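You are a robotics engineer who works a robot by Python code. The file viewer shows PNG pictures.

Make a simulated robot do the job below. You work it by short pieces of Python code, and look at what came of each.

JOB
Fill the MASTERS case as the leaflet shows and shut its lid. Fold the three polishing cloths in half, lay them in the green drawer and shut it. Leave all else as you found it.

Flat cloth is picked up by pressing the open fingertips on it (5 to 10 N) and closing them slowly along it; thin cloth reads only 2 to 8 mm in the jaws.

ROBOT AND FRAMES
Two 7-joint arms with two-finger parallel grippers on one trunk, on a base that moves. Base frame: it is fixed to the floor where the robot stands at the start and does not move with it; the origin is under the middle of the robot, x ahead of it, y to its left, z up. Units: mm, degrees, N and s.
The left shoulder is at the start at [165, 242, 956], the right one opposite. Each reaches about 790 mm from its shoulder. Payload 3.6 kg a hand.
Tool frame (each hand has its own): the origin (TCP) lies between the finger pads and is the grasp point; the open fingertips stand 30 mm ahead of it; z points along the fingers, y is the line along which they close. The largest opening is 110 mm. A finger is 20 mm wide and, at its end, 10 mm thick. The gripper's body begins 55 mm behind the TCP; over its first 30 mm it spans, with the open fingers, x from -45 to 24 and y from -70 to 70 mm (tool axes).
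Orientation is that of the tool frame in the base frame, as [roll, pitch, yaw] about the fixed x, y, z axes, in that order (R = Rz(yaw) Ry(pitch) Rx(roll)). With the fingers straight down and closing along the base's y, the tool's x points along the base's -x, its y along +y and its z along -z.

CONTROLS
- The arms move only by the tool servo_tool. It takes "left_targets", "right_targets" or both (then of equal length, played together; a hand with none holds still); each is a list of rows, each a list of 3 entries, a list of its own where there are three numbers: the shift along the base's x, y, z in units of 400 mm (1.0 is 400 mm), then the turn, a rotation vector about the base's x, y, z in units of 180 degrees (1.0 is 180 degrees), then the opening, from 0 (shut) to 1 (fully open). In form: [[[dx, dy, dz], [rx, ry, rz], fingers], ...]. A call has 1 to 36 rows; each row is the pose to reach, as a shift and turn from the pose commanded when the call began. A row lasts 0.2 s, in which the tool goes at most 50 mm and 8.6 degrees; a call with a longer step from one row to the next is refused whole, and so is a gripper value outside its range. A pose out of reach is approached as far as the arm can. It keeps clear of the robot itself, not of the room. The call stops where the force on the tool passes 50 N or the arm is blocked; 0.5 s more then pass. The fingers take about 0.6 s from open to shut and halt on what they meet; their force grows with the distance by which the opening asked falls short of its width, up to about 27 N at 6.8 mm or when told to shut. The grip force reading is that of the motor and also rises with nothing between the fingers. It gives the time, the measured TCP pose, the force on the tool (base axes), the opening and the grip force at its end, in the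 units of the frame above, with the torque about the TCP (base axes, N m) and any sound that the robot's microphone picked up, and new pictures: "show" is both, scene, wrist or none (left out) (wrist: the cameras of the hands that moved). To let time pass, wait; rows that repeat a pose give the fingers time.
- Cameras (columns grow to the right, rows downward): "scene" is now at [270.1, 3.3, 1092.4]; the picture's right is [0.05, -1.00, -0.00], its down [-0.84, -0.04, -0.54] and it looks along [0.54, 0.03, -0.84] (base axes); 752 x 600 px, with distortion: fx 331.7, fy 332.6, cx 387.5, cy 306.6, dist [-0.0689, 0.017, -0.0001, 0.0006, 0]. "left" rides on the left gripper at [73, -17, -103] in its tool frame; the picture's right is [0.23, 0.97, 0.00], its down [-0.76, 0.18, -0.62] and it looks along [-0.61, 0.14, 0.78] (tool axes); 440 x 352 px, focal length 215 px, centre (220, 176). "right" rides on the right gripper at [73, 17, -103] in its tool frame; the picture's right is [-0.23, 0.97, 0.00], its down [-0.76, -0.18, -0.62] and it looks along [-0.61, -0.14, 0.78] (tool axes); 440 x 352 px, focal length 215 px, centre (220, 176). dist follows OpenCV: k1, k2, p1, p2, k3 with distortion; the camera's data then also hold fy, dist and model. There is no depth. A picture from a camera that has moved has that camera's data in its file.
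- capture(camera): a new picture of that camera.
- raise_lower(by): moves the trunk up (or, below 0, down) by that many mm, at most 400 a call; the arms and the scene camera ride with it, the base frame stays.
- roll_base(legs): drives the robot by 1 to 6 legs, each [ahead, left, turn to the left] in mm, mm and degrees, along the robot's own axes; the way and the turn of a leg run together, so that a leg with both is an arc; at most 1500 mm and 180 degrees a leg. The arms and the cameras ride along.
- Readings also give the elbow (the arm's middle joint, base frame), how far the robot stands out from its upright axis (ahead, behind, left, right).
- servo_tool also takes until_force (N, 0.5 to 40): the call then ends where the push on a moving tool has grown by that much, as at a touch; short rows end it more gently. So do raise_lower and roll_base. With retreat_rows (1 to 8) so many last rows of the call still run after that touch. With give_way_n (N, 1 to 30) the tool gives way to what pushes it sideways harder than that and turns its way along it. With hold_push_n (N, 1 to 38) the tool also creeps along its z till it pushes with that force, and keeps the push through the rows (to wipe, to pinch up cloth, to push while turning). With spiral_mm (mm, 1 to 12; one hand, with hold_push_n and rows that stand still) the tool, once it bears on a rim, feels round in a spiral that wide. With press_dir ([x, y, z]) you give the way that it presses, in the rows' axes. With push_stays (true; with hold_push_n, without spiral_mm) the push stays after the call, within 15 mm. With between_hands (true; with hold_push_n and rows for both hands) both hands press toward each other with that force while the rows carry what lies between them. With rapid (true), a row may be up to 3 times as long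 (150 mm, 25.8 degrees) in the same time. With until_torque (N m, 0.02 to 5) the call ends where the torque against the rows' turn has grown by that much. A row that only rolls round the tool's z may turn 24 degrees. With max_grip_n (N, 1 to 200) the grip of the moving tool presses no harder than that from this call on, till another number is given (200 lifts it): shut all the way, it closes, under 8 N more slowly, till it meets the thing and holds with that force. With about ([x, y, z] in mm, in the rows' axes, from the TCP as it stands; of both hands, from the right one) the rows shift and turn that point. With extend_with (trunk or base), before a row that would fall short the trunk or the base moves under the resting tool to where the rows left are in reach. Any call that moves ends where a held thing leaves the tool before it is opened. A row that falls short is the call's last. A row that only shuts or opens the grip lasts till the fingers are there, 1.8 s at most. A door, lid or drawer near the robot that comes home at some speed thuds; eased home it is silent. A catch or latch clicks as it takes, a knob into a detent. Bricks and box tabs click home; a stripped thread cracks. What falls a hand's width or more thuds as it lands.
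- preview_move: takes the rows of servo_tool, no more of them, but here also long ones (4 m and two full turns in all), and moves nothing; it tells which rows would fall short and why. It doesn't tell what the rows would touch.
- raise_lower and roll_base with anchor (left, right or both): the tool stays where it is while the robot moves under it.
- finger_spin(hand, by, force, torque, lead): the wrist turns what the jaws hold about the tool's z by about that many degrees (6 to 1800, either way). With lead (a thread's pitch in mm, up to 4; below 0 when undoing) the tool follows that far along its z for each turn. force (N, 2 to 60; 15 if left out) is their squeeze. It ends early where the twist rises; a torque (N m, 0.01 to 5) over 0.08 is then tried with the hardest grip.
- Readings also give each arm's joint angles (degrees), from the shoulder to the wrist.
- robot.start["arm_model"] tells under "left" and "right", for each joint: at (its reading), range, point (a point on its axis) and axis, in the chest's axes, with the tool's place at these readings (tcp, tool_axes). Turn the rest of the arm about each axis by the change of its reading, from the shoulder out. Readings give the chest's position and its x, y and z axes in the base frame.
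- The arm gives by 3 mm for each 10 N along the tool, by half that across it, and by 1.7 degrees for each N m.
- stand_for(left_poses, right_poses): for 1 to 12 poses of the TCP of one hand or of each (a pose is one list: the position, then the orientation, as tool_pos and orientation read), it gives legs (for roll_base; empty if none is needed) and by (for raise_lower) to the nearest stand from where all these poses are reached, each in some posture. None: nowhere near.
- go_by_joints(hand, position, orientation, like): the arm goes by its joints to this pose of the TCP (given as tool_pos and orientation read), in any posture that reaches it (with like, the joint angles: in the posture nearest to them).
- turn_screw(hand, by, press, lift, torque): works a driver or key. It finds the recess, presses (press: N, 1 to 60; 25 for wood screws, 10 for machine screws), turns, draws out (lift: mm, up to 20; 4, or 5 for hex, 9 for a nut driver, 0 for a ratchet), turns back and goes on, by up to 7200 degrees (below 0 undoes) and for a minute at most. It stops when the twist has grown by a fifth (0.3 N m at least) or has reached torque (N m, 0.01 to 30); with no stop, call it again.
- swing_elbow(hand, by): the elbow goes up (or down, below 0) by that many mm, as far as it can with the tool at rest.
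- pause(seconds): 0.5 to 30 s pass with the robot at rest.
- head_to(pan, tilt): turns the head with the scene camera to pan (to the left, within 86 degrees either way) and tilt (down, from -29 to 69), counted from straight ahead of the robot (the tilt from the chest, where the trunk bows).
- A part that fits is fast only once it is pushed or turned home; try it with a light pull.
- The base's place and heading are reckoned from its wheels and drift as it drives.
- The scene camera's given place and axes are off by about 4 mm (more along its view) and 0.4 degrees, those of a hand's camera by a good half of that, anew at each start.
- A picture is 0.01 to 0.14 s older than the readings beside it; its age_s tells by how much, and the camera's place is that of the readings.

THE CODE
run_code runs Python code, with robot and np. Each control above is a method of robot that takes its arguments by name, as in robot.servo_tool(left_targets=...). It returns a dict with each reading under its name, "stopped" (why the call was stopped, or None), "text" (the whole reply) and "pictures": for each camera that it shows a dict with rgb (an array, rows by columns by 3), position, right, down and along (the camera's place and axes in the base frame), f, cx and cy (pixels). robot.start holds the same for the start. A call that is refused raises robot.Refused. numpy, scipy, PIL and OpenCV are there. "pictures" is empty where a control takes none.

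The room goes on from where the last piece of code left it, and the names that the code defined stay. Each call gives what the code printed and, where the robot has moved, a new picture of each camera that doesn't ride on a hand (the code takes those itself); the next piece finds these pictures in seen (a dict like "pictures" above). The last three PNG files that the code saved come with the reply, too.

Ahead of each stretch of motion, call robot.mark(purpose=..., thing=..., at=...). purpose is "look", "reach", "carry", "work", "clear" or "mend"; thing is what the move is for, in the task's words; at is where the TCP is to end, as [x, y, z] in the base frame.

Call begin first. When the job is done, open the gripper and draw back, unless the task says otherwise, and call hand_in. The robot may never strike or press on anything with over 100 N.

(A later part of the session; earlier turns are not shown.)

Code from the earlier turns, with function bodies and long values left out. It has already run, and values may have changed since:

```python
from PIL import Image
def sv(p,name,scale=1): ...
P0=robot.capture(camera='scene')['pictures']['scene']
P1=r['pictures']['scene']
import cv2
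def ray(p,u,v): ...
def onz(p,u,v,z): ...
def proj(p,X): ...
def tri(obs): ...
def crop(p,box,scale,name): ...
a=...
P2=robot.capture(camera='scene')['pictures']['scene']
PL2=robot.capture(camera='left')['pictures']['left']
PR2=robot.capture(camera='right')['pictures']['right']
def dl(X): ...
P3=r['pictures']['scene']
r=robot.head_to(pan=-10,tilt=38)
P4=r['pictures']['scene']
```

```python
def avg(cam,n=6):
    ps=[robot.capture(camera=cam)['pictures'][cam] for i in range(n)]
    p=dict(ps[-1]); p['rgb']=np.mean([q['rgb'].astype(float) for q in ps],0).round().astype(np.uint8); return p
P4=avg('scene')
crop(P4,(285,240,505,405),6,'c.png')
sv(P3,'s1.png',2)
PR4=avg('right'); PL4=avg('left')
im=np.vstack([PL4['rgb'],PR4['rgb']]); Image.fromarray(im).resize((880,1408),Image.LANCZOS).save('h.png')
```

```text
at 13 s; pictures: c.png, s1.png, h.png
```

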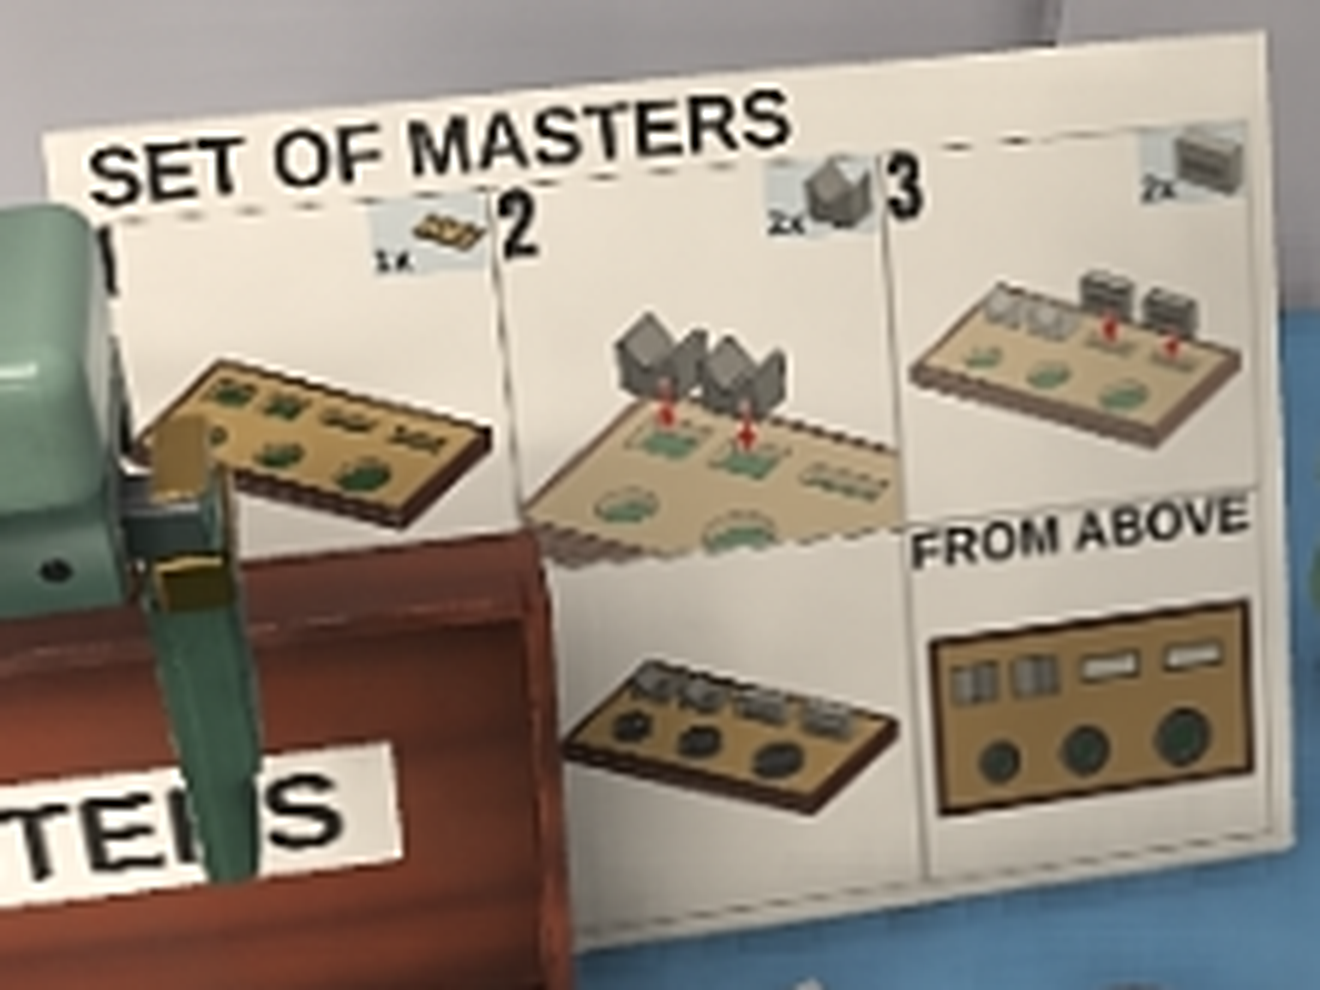

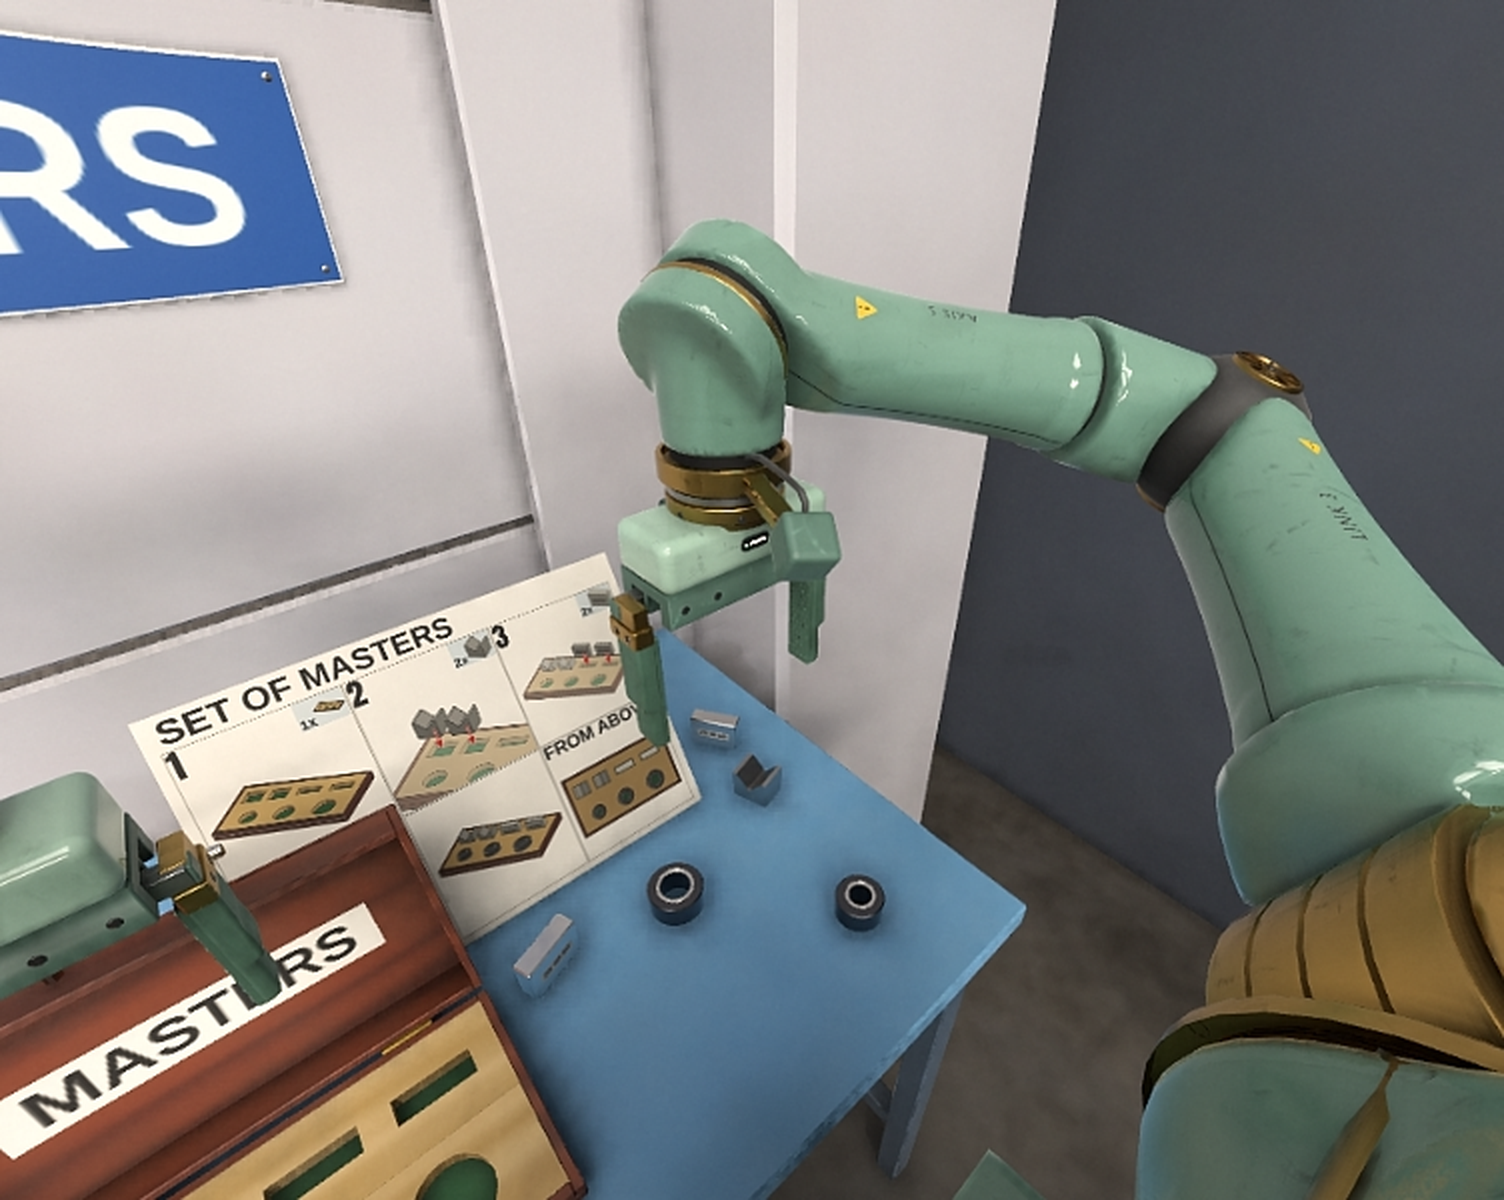

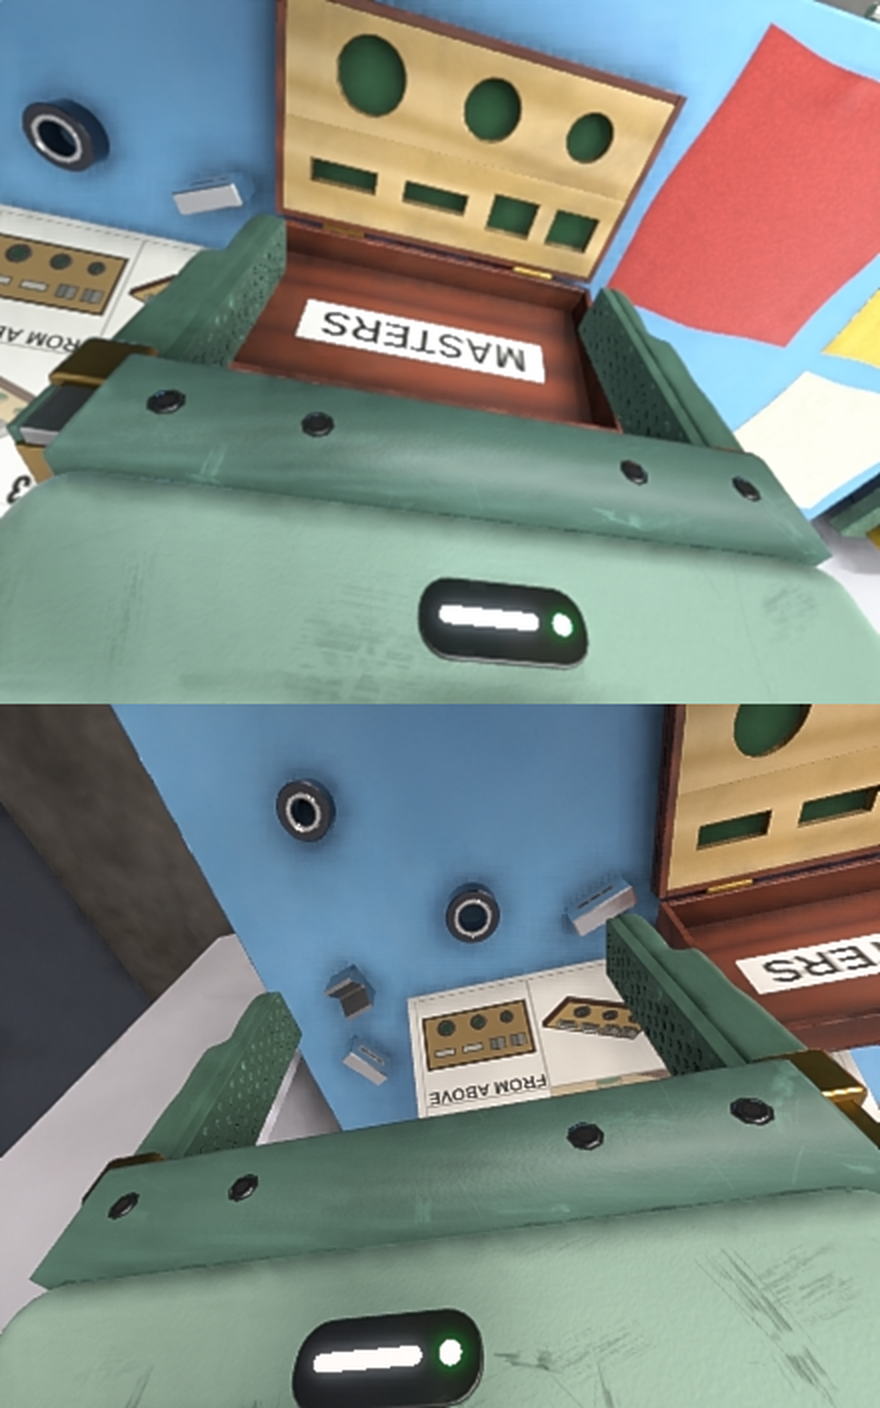

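```python
robot.mark(purpose='look',thing='missing V-block and ring',at=[1017,-876,1158])
r=robot.head_to(pan=72,tilt=30)
P5=avg('scene',3)
sv(P5,'s1.png',2)
```

```text
at 15 s; pictures: scene, s1.png
```

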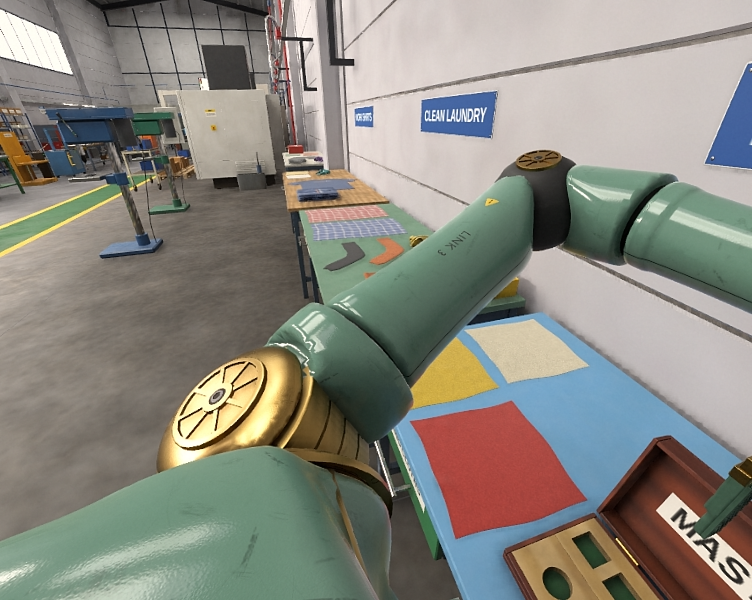

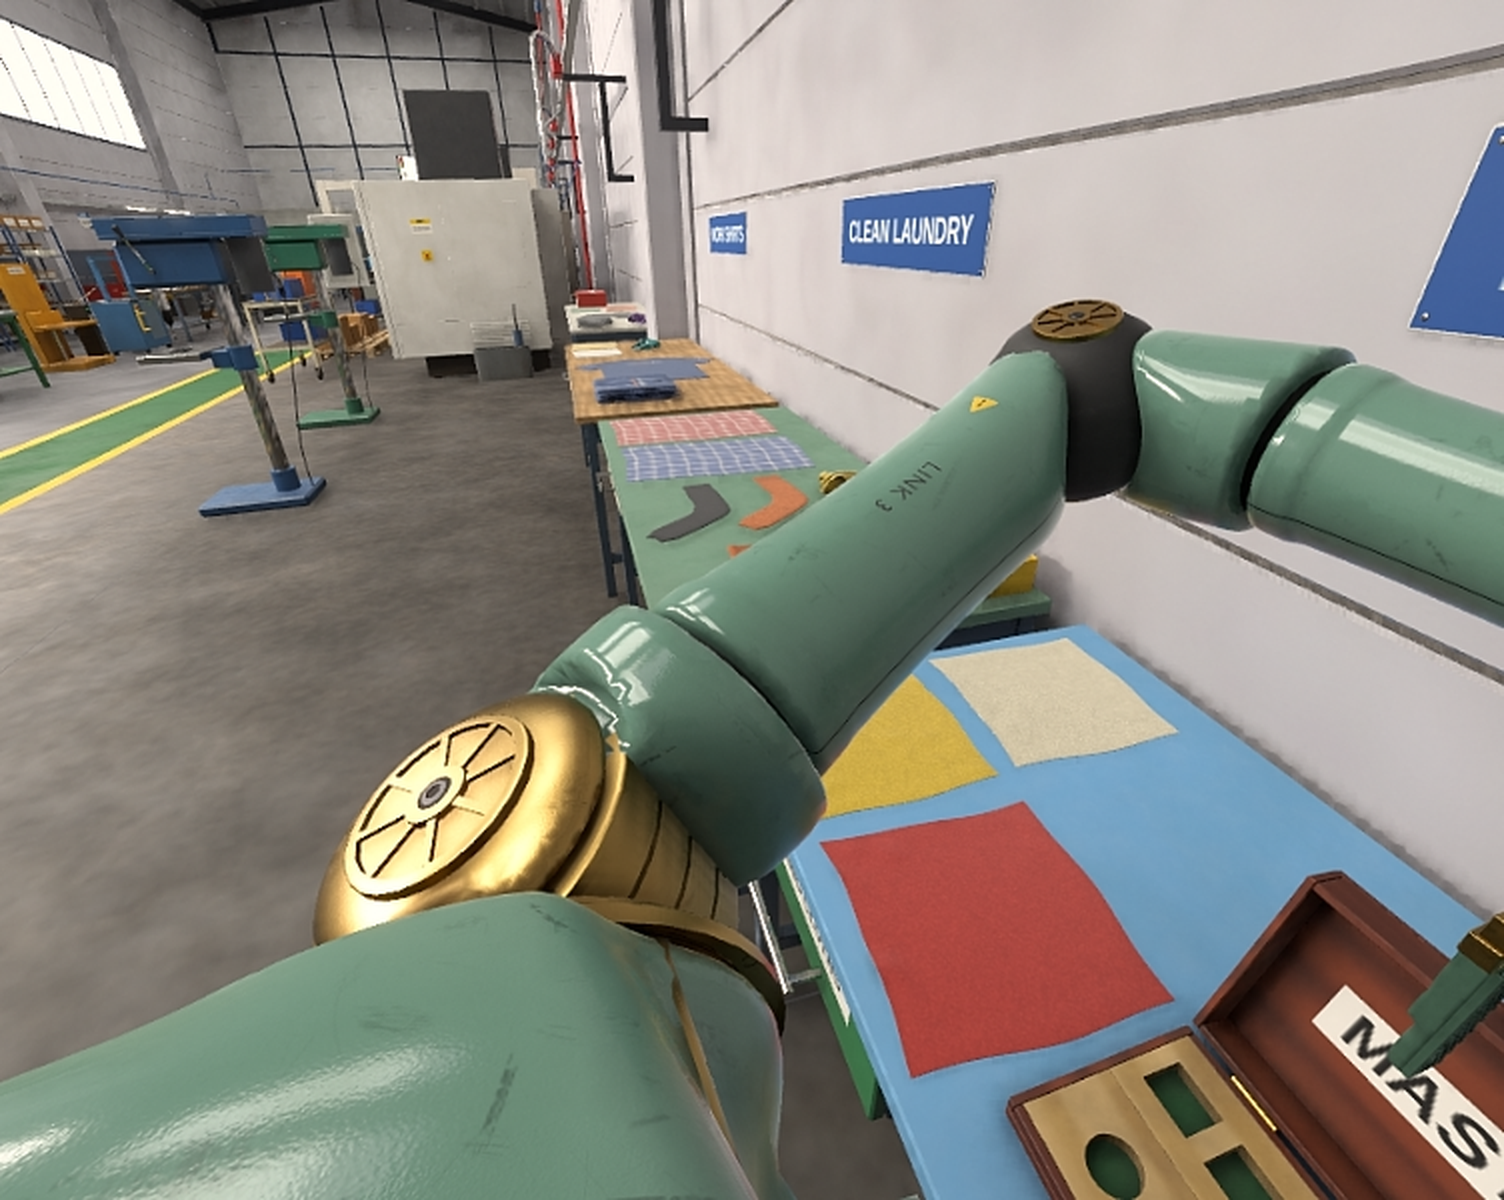

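```python
ZT=802
def B(d,l,z,aa=None):
    aa=a if aa is None else aa
    return np.array([d*np.cos(aa)-l*np.sin(aa), d*np.sin(aa)+l*np.cos(aa), z],float)
def ortho(p,z,d0,d1,l0,l1,s=1.0):
    ds=np.arange(d1,d0,-1/s); ls=np.arange(l1,l0,-1/s)
    L,D=np.meshgrid(ls,ds)
    X=np.stack([D*np.cos(a)-L*np.sin(a),D*np.sin(a)+L*np.cos(a),np.full_like(D,z)],-1).reshape(-1,3)
    uv=proj(p,X).astype(np.float32)
    c=(X-p['position'])@p['along']; 
    rr=np.linalg.norm(X-p['position'],axis=1)
    uv[c<0.45*rr]=-10
    return cv2.remap(p['rgb'],uv[:,0].reshape(D.shape),uv[:,1].reshape(D.shape),cv2.INTER_CUBIC)
ims=[ortho(p,ZT,430,1180,-1500,0,0.5) for p in (P0,P1,P2,P3,P4,P5,PL4,PR4)]
Image.fromarray(np.vstack([np.hstack(ims[i:i+2]) for i in range(0,8,2)])).save('o.png')
```

```text
at 15 s; pictures: o.png
```

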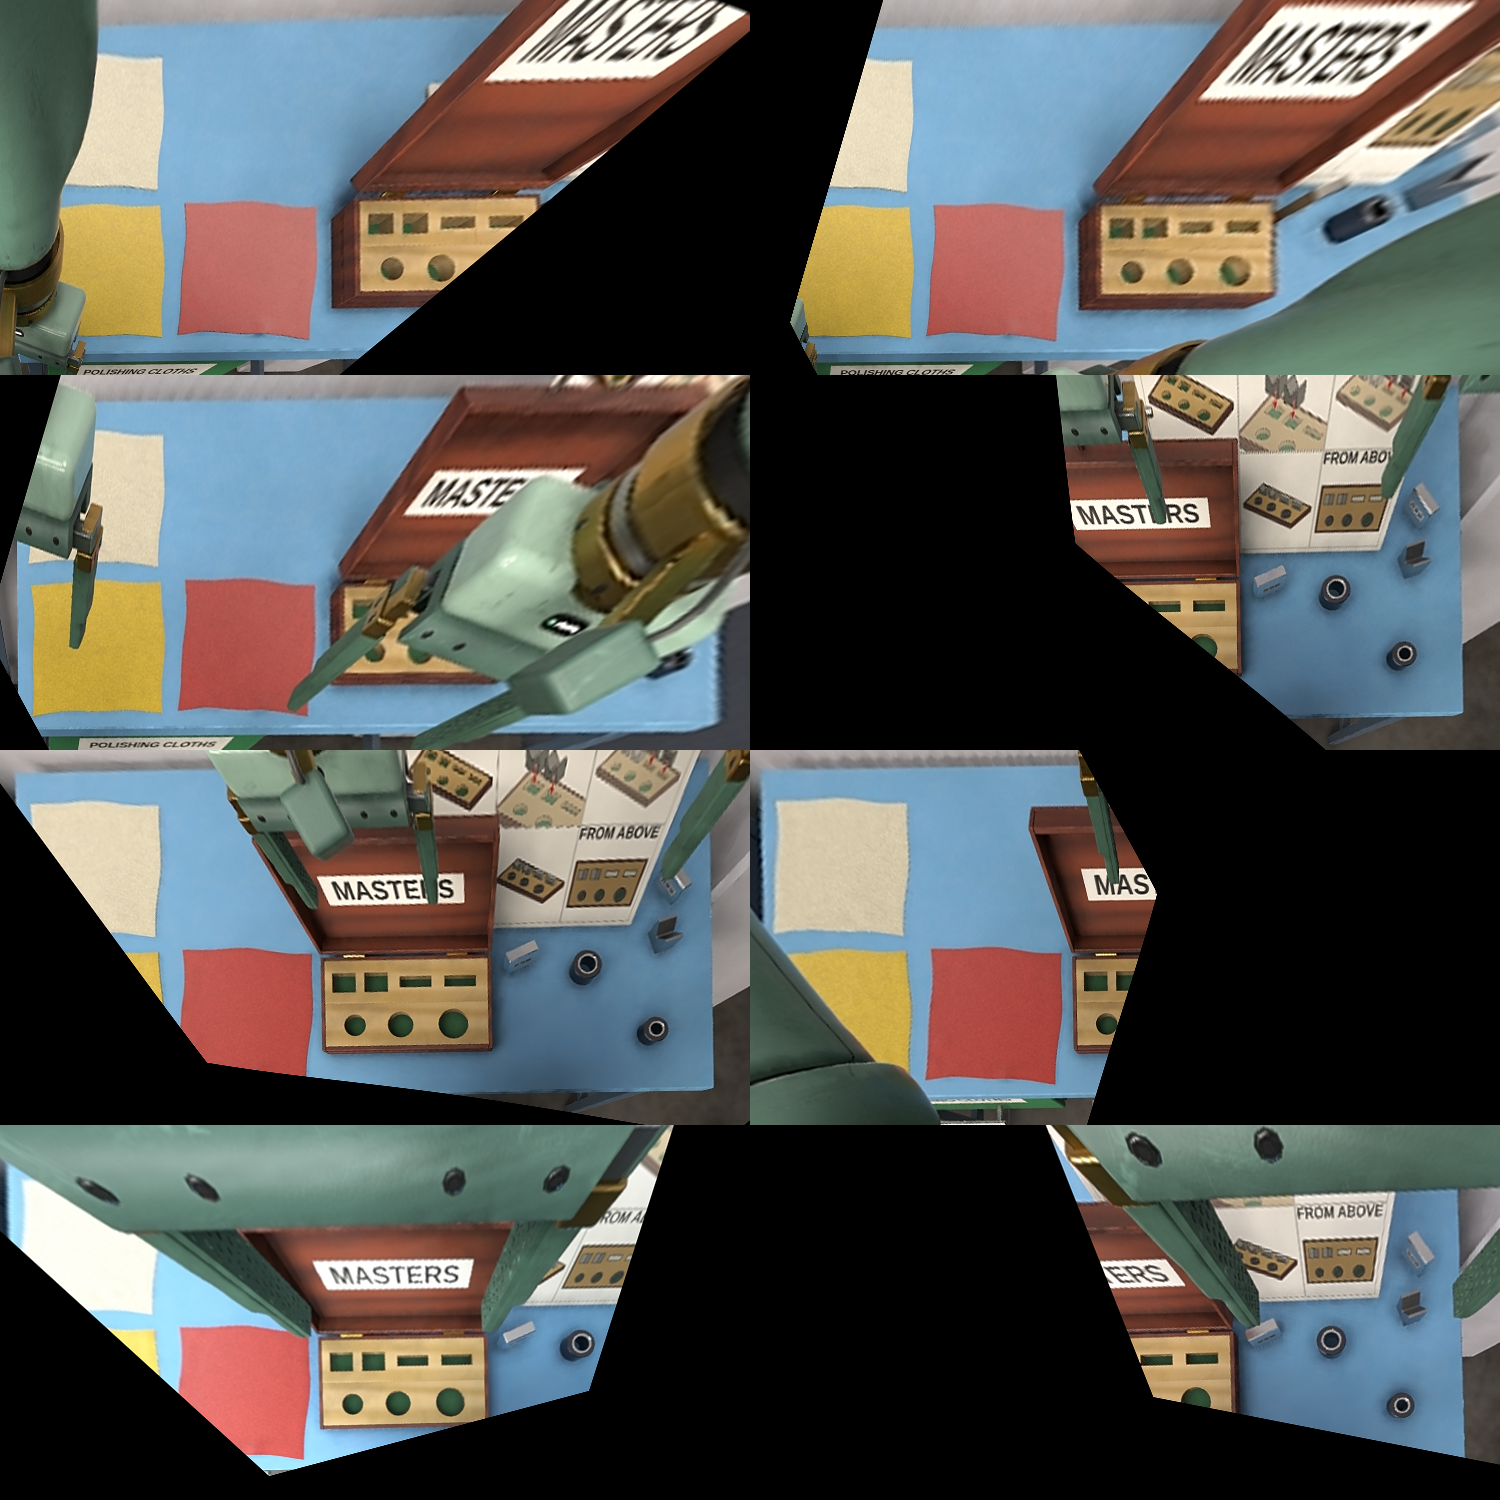

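```python
def T(n,obs):
    X,e=tri(obs); print(n,X,e,dl(X)); return X
T('leaf TL',[(P4,292.5,262),(P3,64,362),(P2,261,215.5),(P1,261,126)])
T('leaf TR',[(P4,495.5,245.5),(P3,302.5,276.5),(P1,349.5,116.5)])
T('leaf BR',[(P4,500.5,381),(P3,350.5,400),(PR4,204,147),(P1,387,196.5)])
T('lid TR front',[(P4,376,338),(P3,197,405),(P1,349.5,149)])
T('lid TL',[(P5,657,438),(P2,262,267),(P1,263,170)])
T('case FL top',[(P4,180,552),(PL4,342,49),(P5,504,552)])
T('case BL top',[(P4,209,442),(PL4,295,140),(P5,597,514)])
T('case BR top',[(P4,381.5,423),(PL4,138.5,106),(PR4,330,97)])
T('ring1',[(P4,476,415),(P3,337,441.5),(PR4,236,106),(PL4,27.5,68.5)])
T('ring2',[(P4,571.5,464.5),(P3,429.5,445.5),(PR4,151,53.5)])
crop(P4,(380,325,610,500),6,'c.png')
crop(P3,(240,335,470,510),6,'c2.png')
crop(PR4,(120,20,340,200),6,'c3.png')
```

```text
leaf TL [1185.7 -453.5 1070.1] [4.3, 3.5, 5.3, 6.0] [ 952. -840. 1070.]
leaf TR [1330.1 -832.7 1072.4] [5.9, 3.7, 9.5] [  954. -1246.  1072.]
leaf BR [1208.3 -888.5  809. ] [3.8, 2.1, 10.8, 16.0] [  821. -1255.   809.]
lid TR front [1082.8 -641.  1009.9] [2.6, 12.5, 14.6] [ 790. -980. 1010.]
lid TL [ 962.6 -344.4 1004.4] [9.4, 4.9, 5.4] [ 781. -660. 1004.]
case FL top [ 766.1 -413.7  823.5] [1.8, 3.5, 3.1] [ 573. -656.  824.]
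case BL top [ 916.6 -371.5  860. ] [3.9, 2.2, 2.0] [ 728. -669.  860.]
case BR top [1051.3 -645.5  815. ] [7.5, 5.0, 4.9] [ 759. -973.  815.]
ring1 [1105.8 -830.2  812.2] [5.9, 4.7, 3.5, 8.2] [  745. -1165.   812.]
ring2 [1031.3 -999.2  826.5] [1.2, 0.4, 1.6] [  616. -1297.   826.]
at 15 s; pictures: c.png, c2.png, c3.png
```

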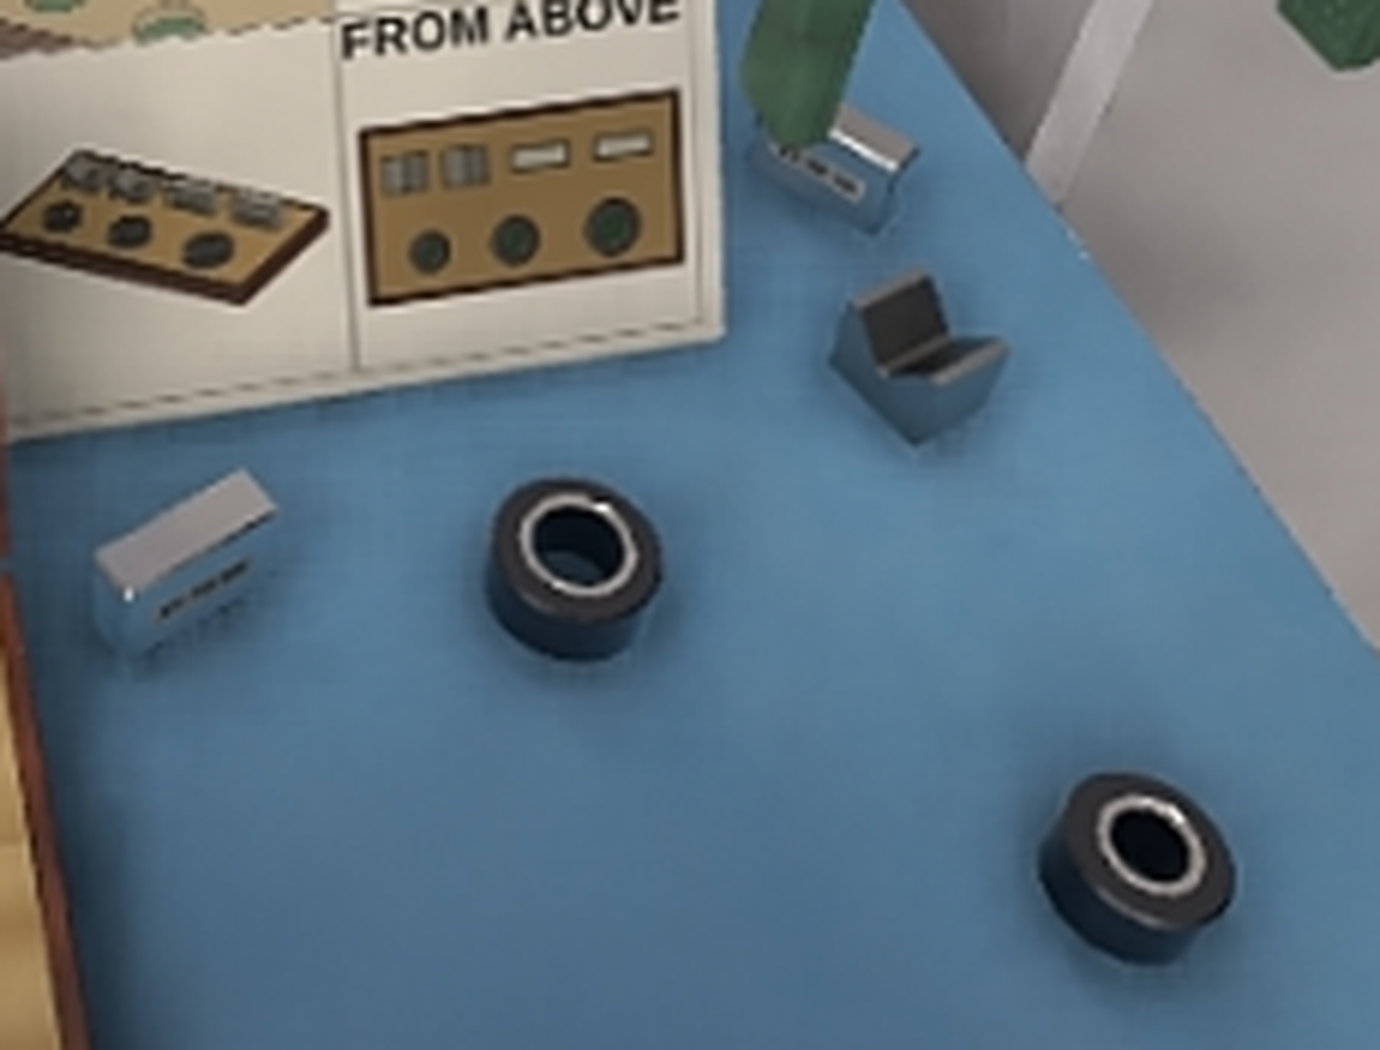

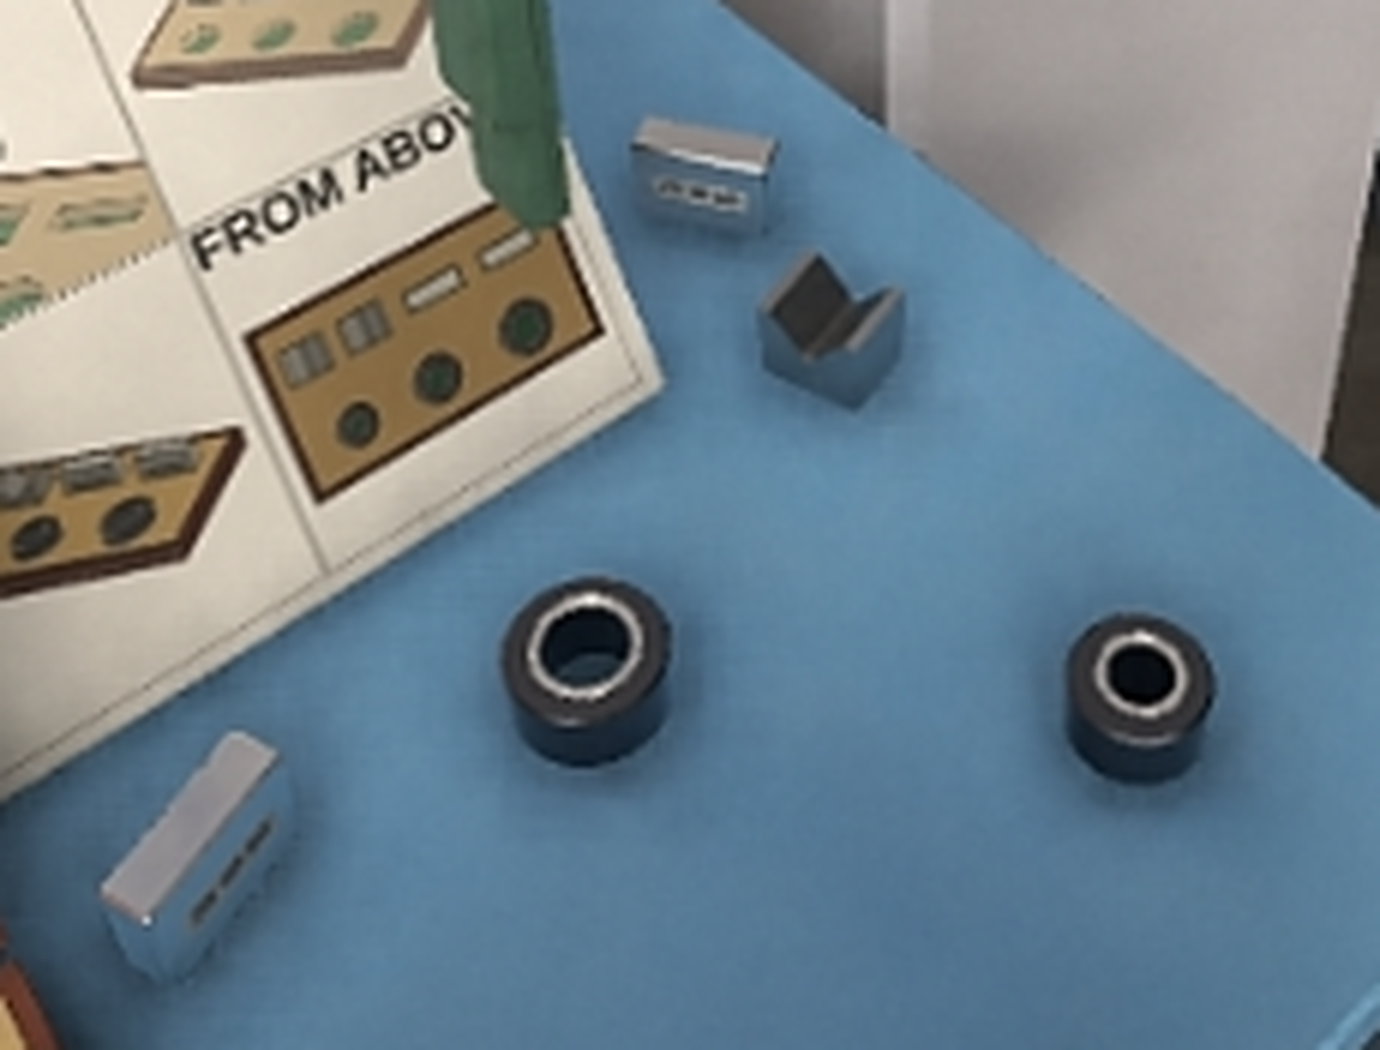

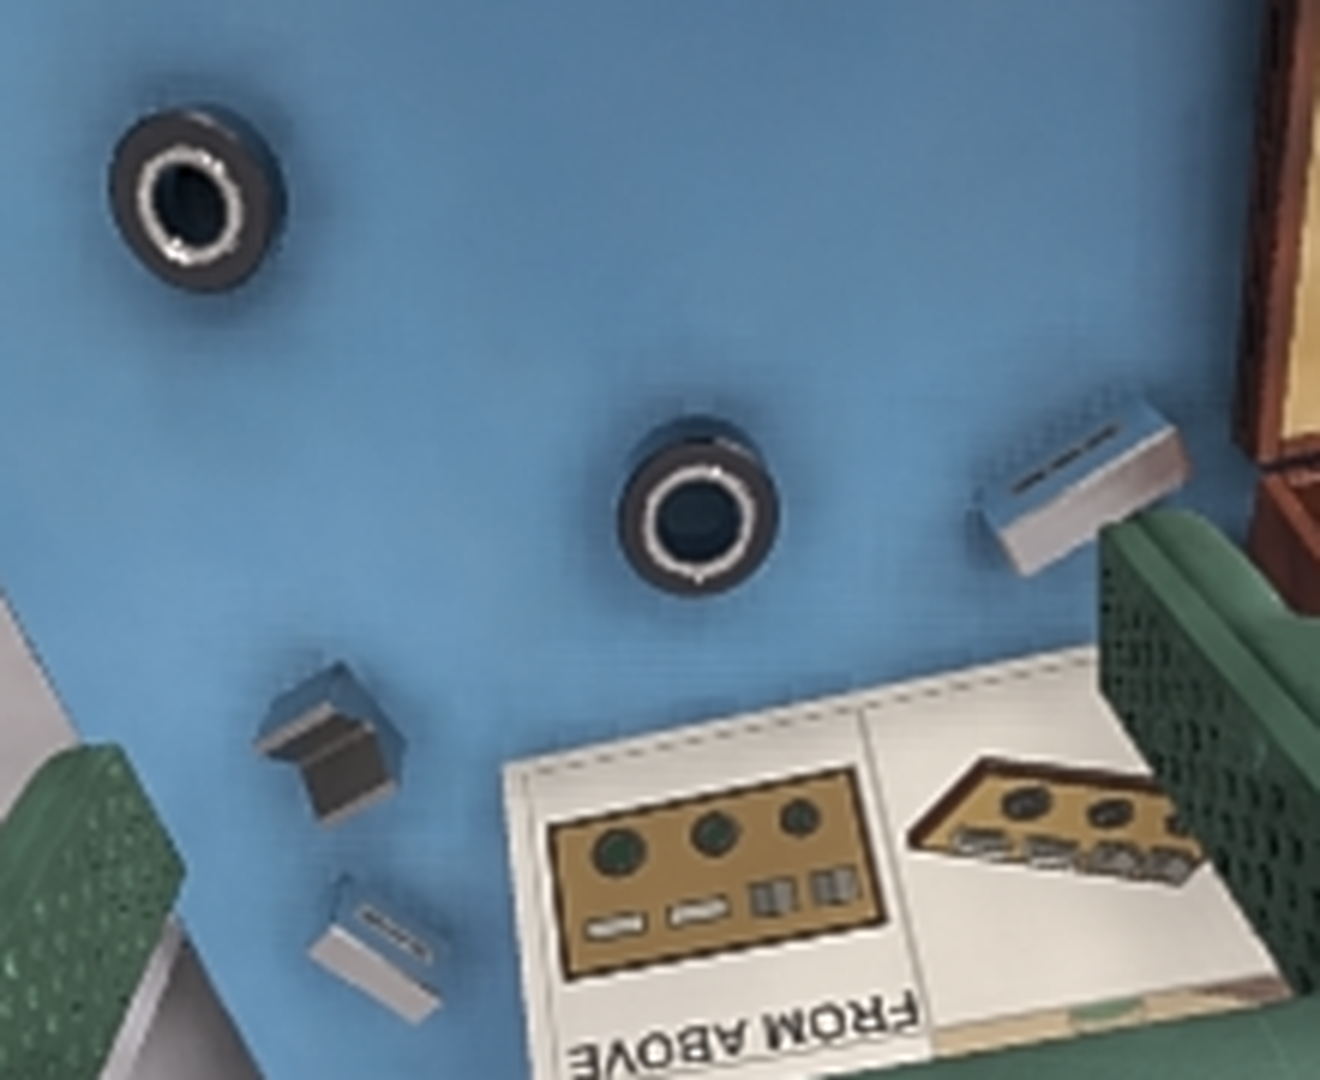

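```python
from scipy.optimize import least_squares
from PIL import ImageDraw
def ortho(p,z,d0,d1,l0,l1,s=1.0):
    ds=d1-(np.arange(int((d1-d0)*s))+.5)/s; ls=l1-(np.arange(int((l1-l0)*s))+.5)/s
    L,D=np.meshgrid(ls,ds)
    X=np.stack([D*np.cos(a)-L*np.sin(a),D*np.sin(a)+L*np.cos(a),np.full_like(D,z)],-1).reshape(-1,3)
    uv=(proj(p,X)-0.5).astype(np.float32)
    c=(X-p['position'])@p['along']; rr=np.linalg.norm(X-p['position'],axis=1)
    uv[c<0.45*rr]=-10
    return cv2.remap(p['rgb'],uv[:,0].reshape(D.shape),uv[:,1].reshape(D.shape),cv2.INTER_CUBIC)
def grid(im,d0,d1,l0,l1,s,step=20):
    I=Image.fromarray(im); D=ImageDraw.Draw(I,'RGBA')
    for d in range(int(np.ceil(d0/step))*step,int(d1),step):
        y=(d1-d)*s; D.line([(0,y),(I.width,y)],fill=(255,255,0,70)); D.text((2,y),str(d),fill=(255,255,255,255))
    for l in range(int(np.ceil(l0/step))*step,int(l1),step):
        x=(l1-l)*s; D.line([(x,0),(x,I.height)],fill=(255,255,0,70)); D.text((x,2),str(l),fill=(255,255,255,255))
    return np.array(I)
def og(p,z,d0,d1,l0,l1,s,step=20): return grid(ortho(p,z,d0,d1,l0,l1,s),d0,d1,l0,l1,s,step)
Image.fromarray(np.vstack([og(p,826,550,790,-1010,-630,3) for p in (P4,PL4)])).save('o.png')
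Image.fromarray(np.vstack([np.hstack([og(p,836,560,940,-1380,-990,1.9) for p in (P4,P3)]),np.hstack([og(p,836,560,940,-1380,-990,1.9) for p in (PR4,PL4)])])).save('o2.png')
for p in (P3,P4,P5,PL4,PR4): print(dl(p['position']))
```

```text
[ 373. -986. 1399.]
[ 390. -939. 1391.]
[ 329. -839. 1404.]
[ 569. -858. 1220.]
[  573. -1162.  1260.]
at 15 s; pictures: o.png, o2.png
```

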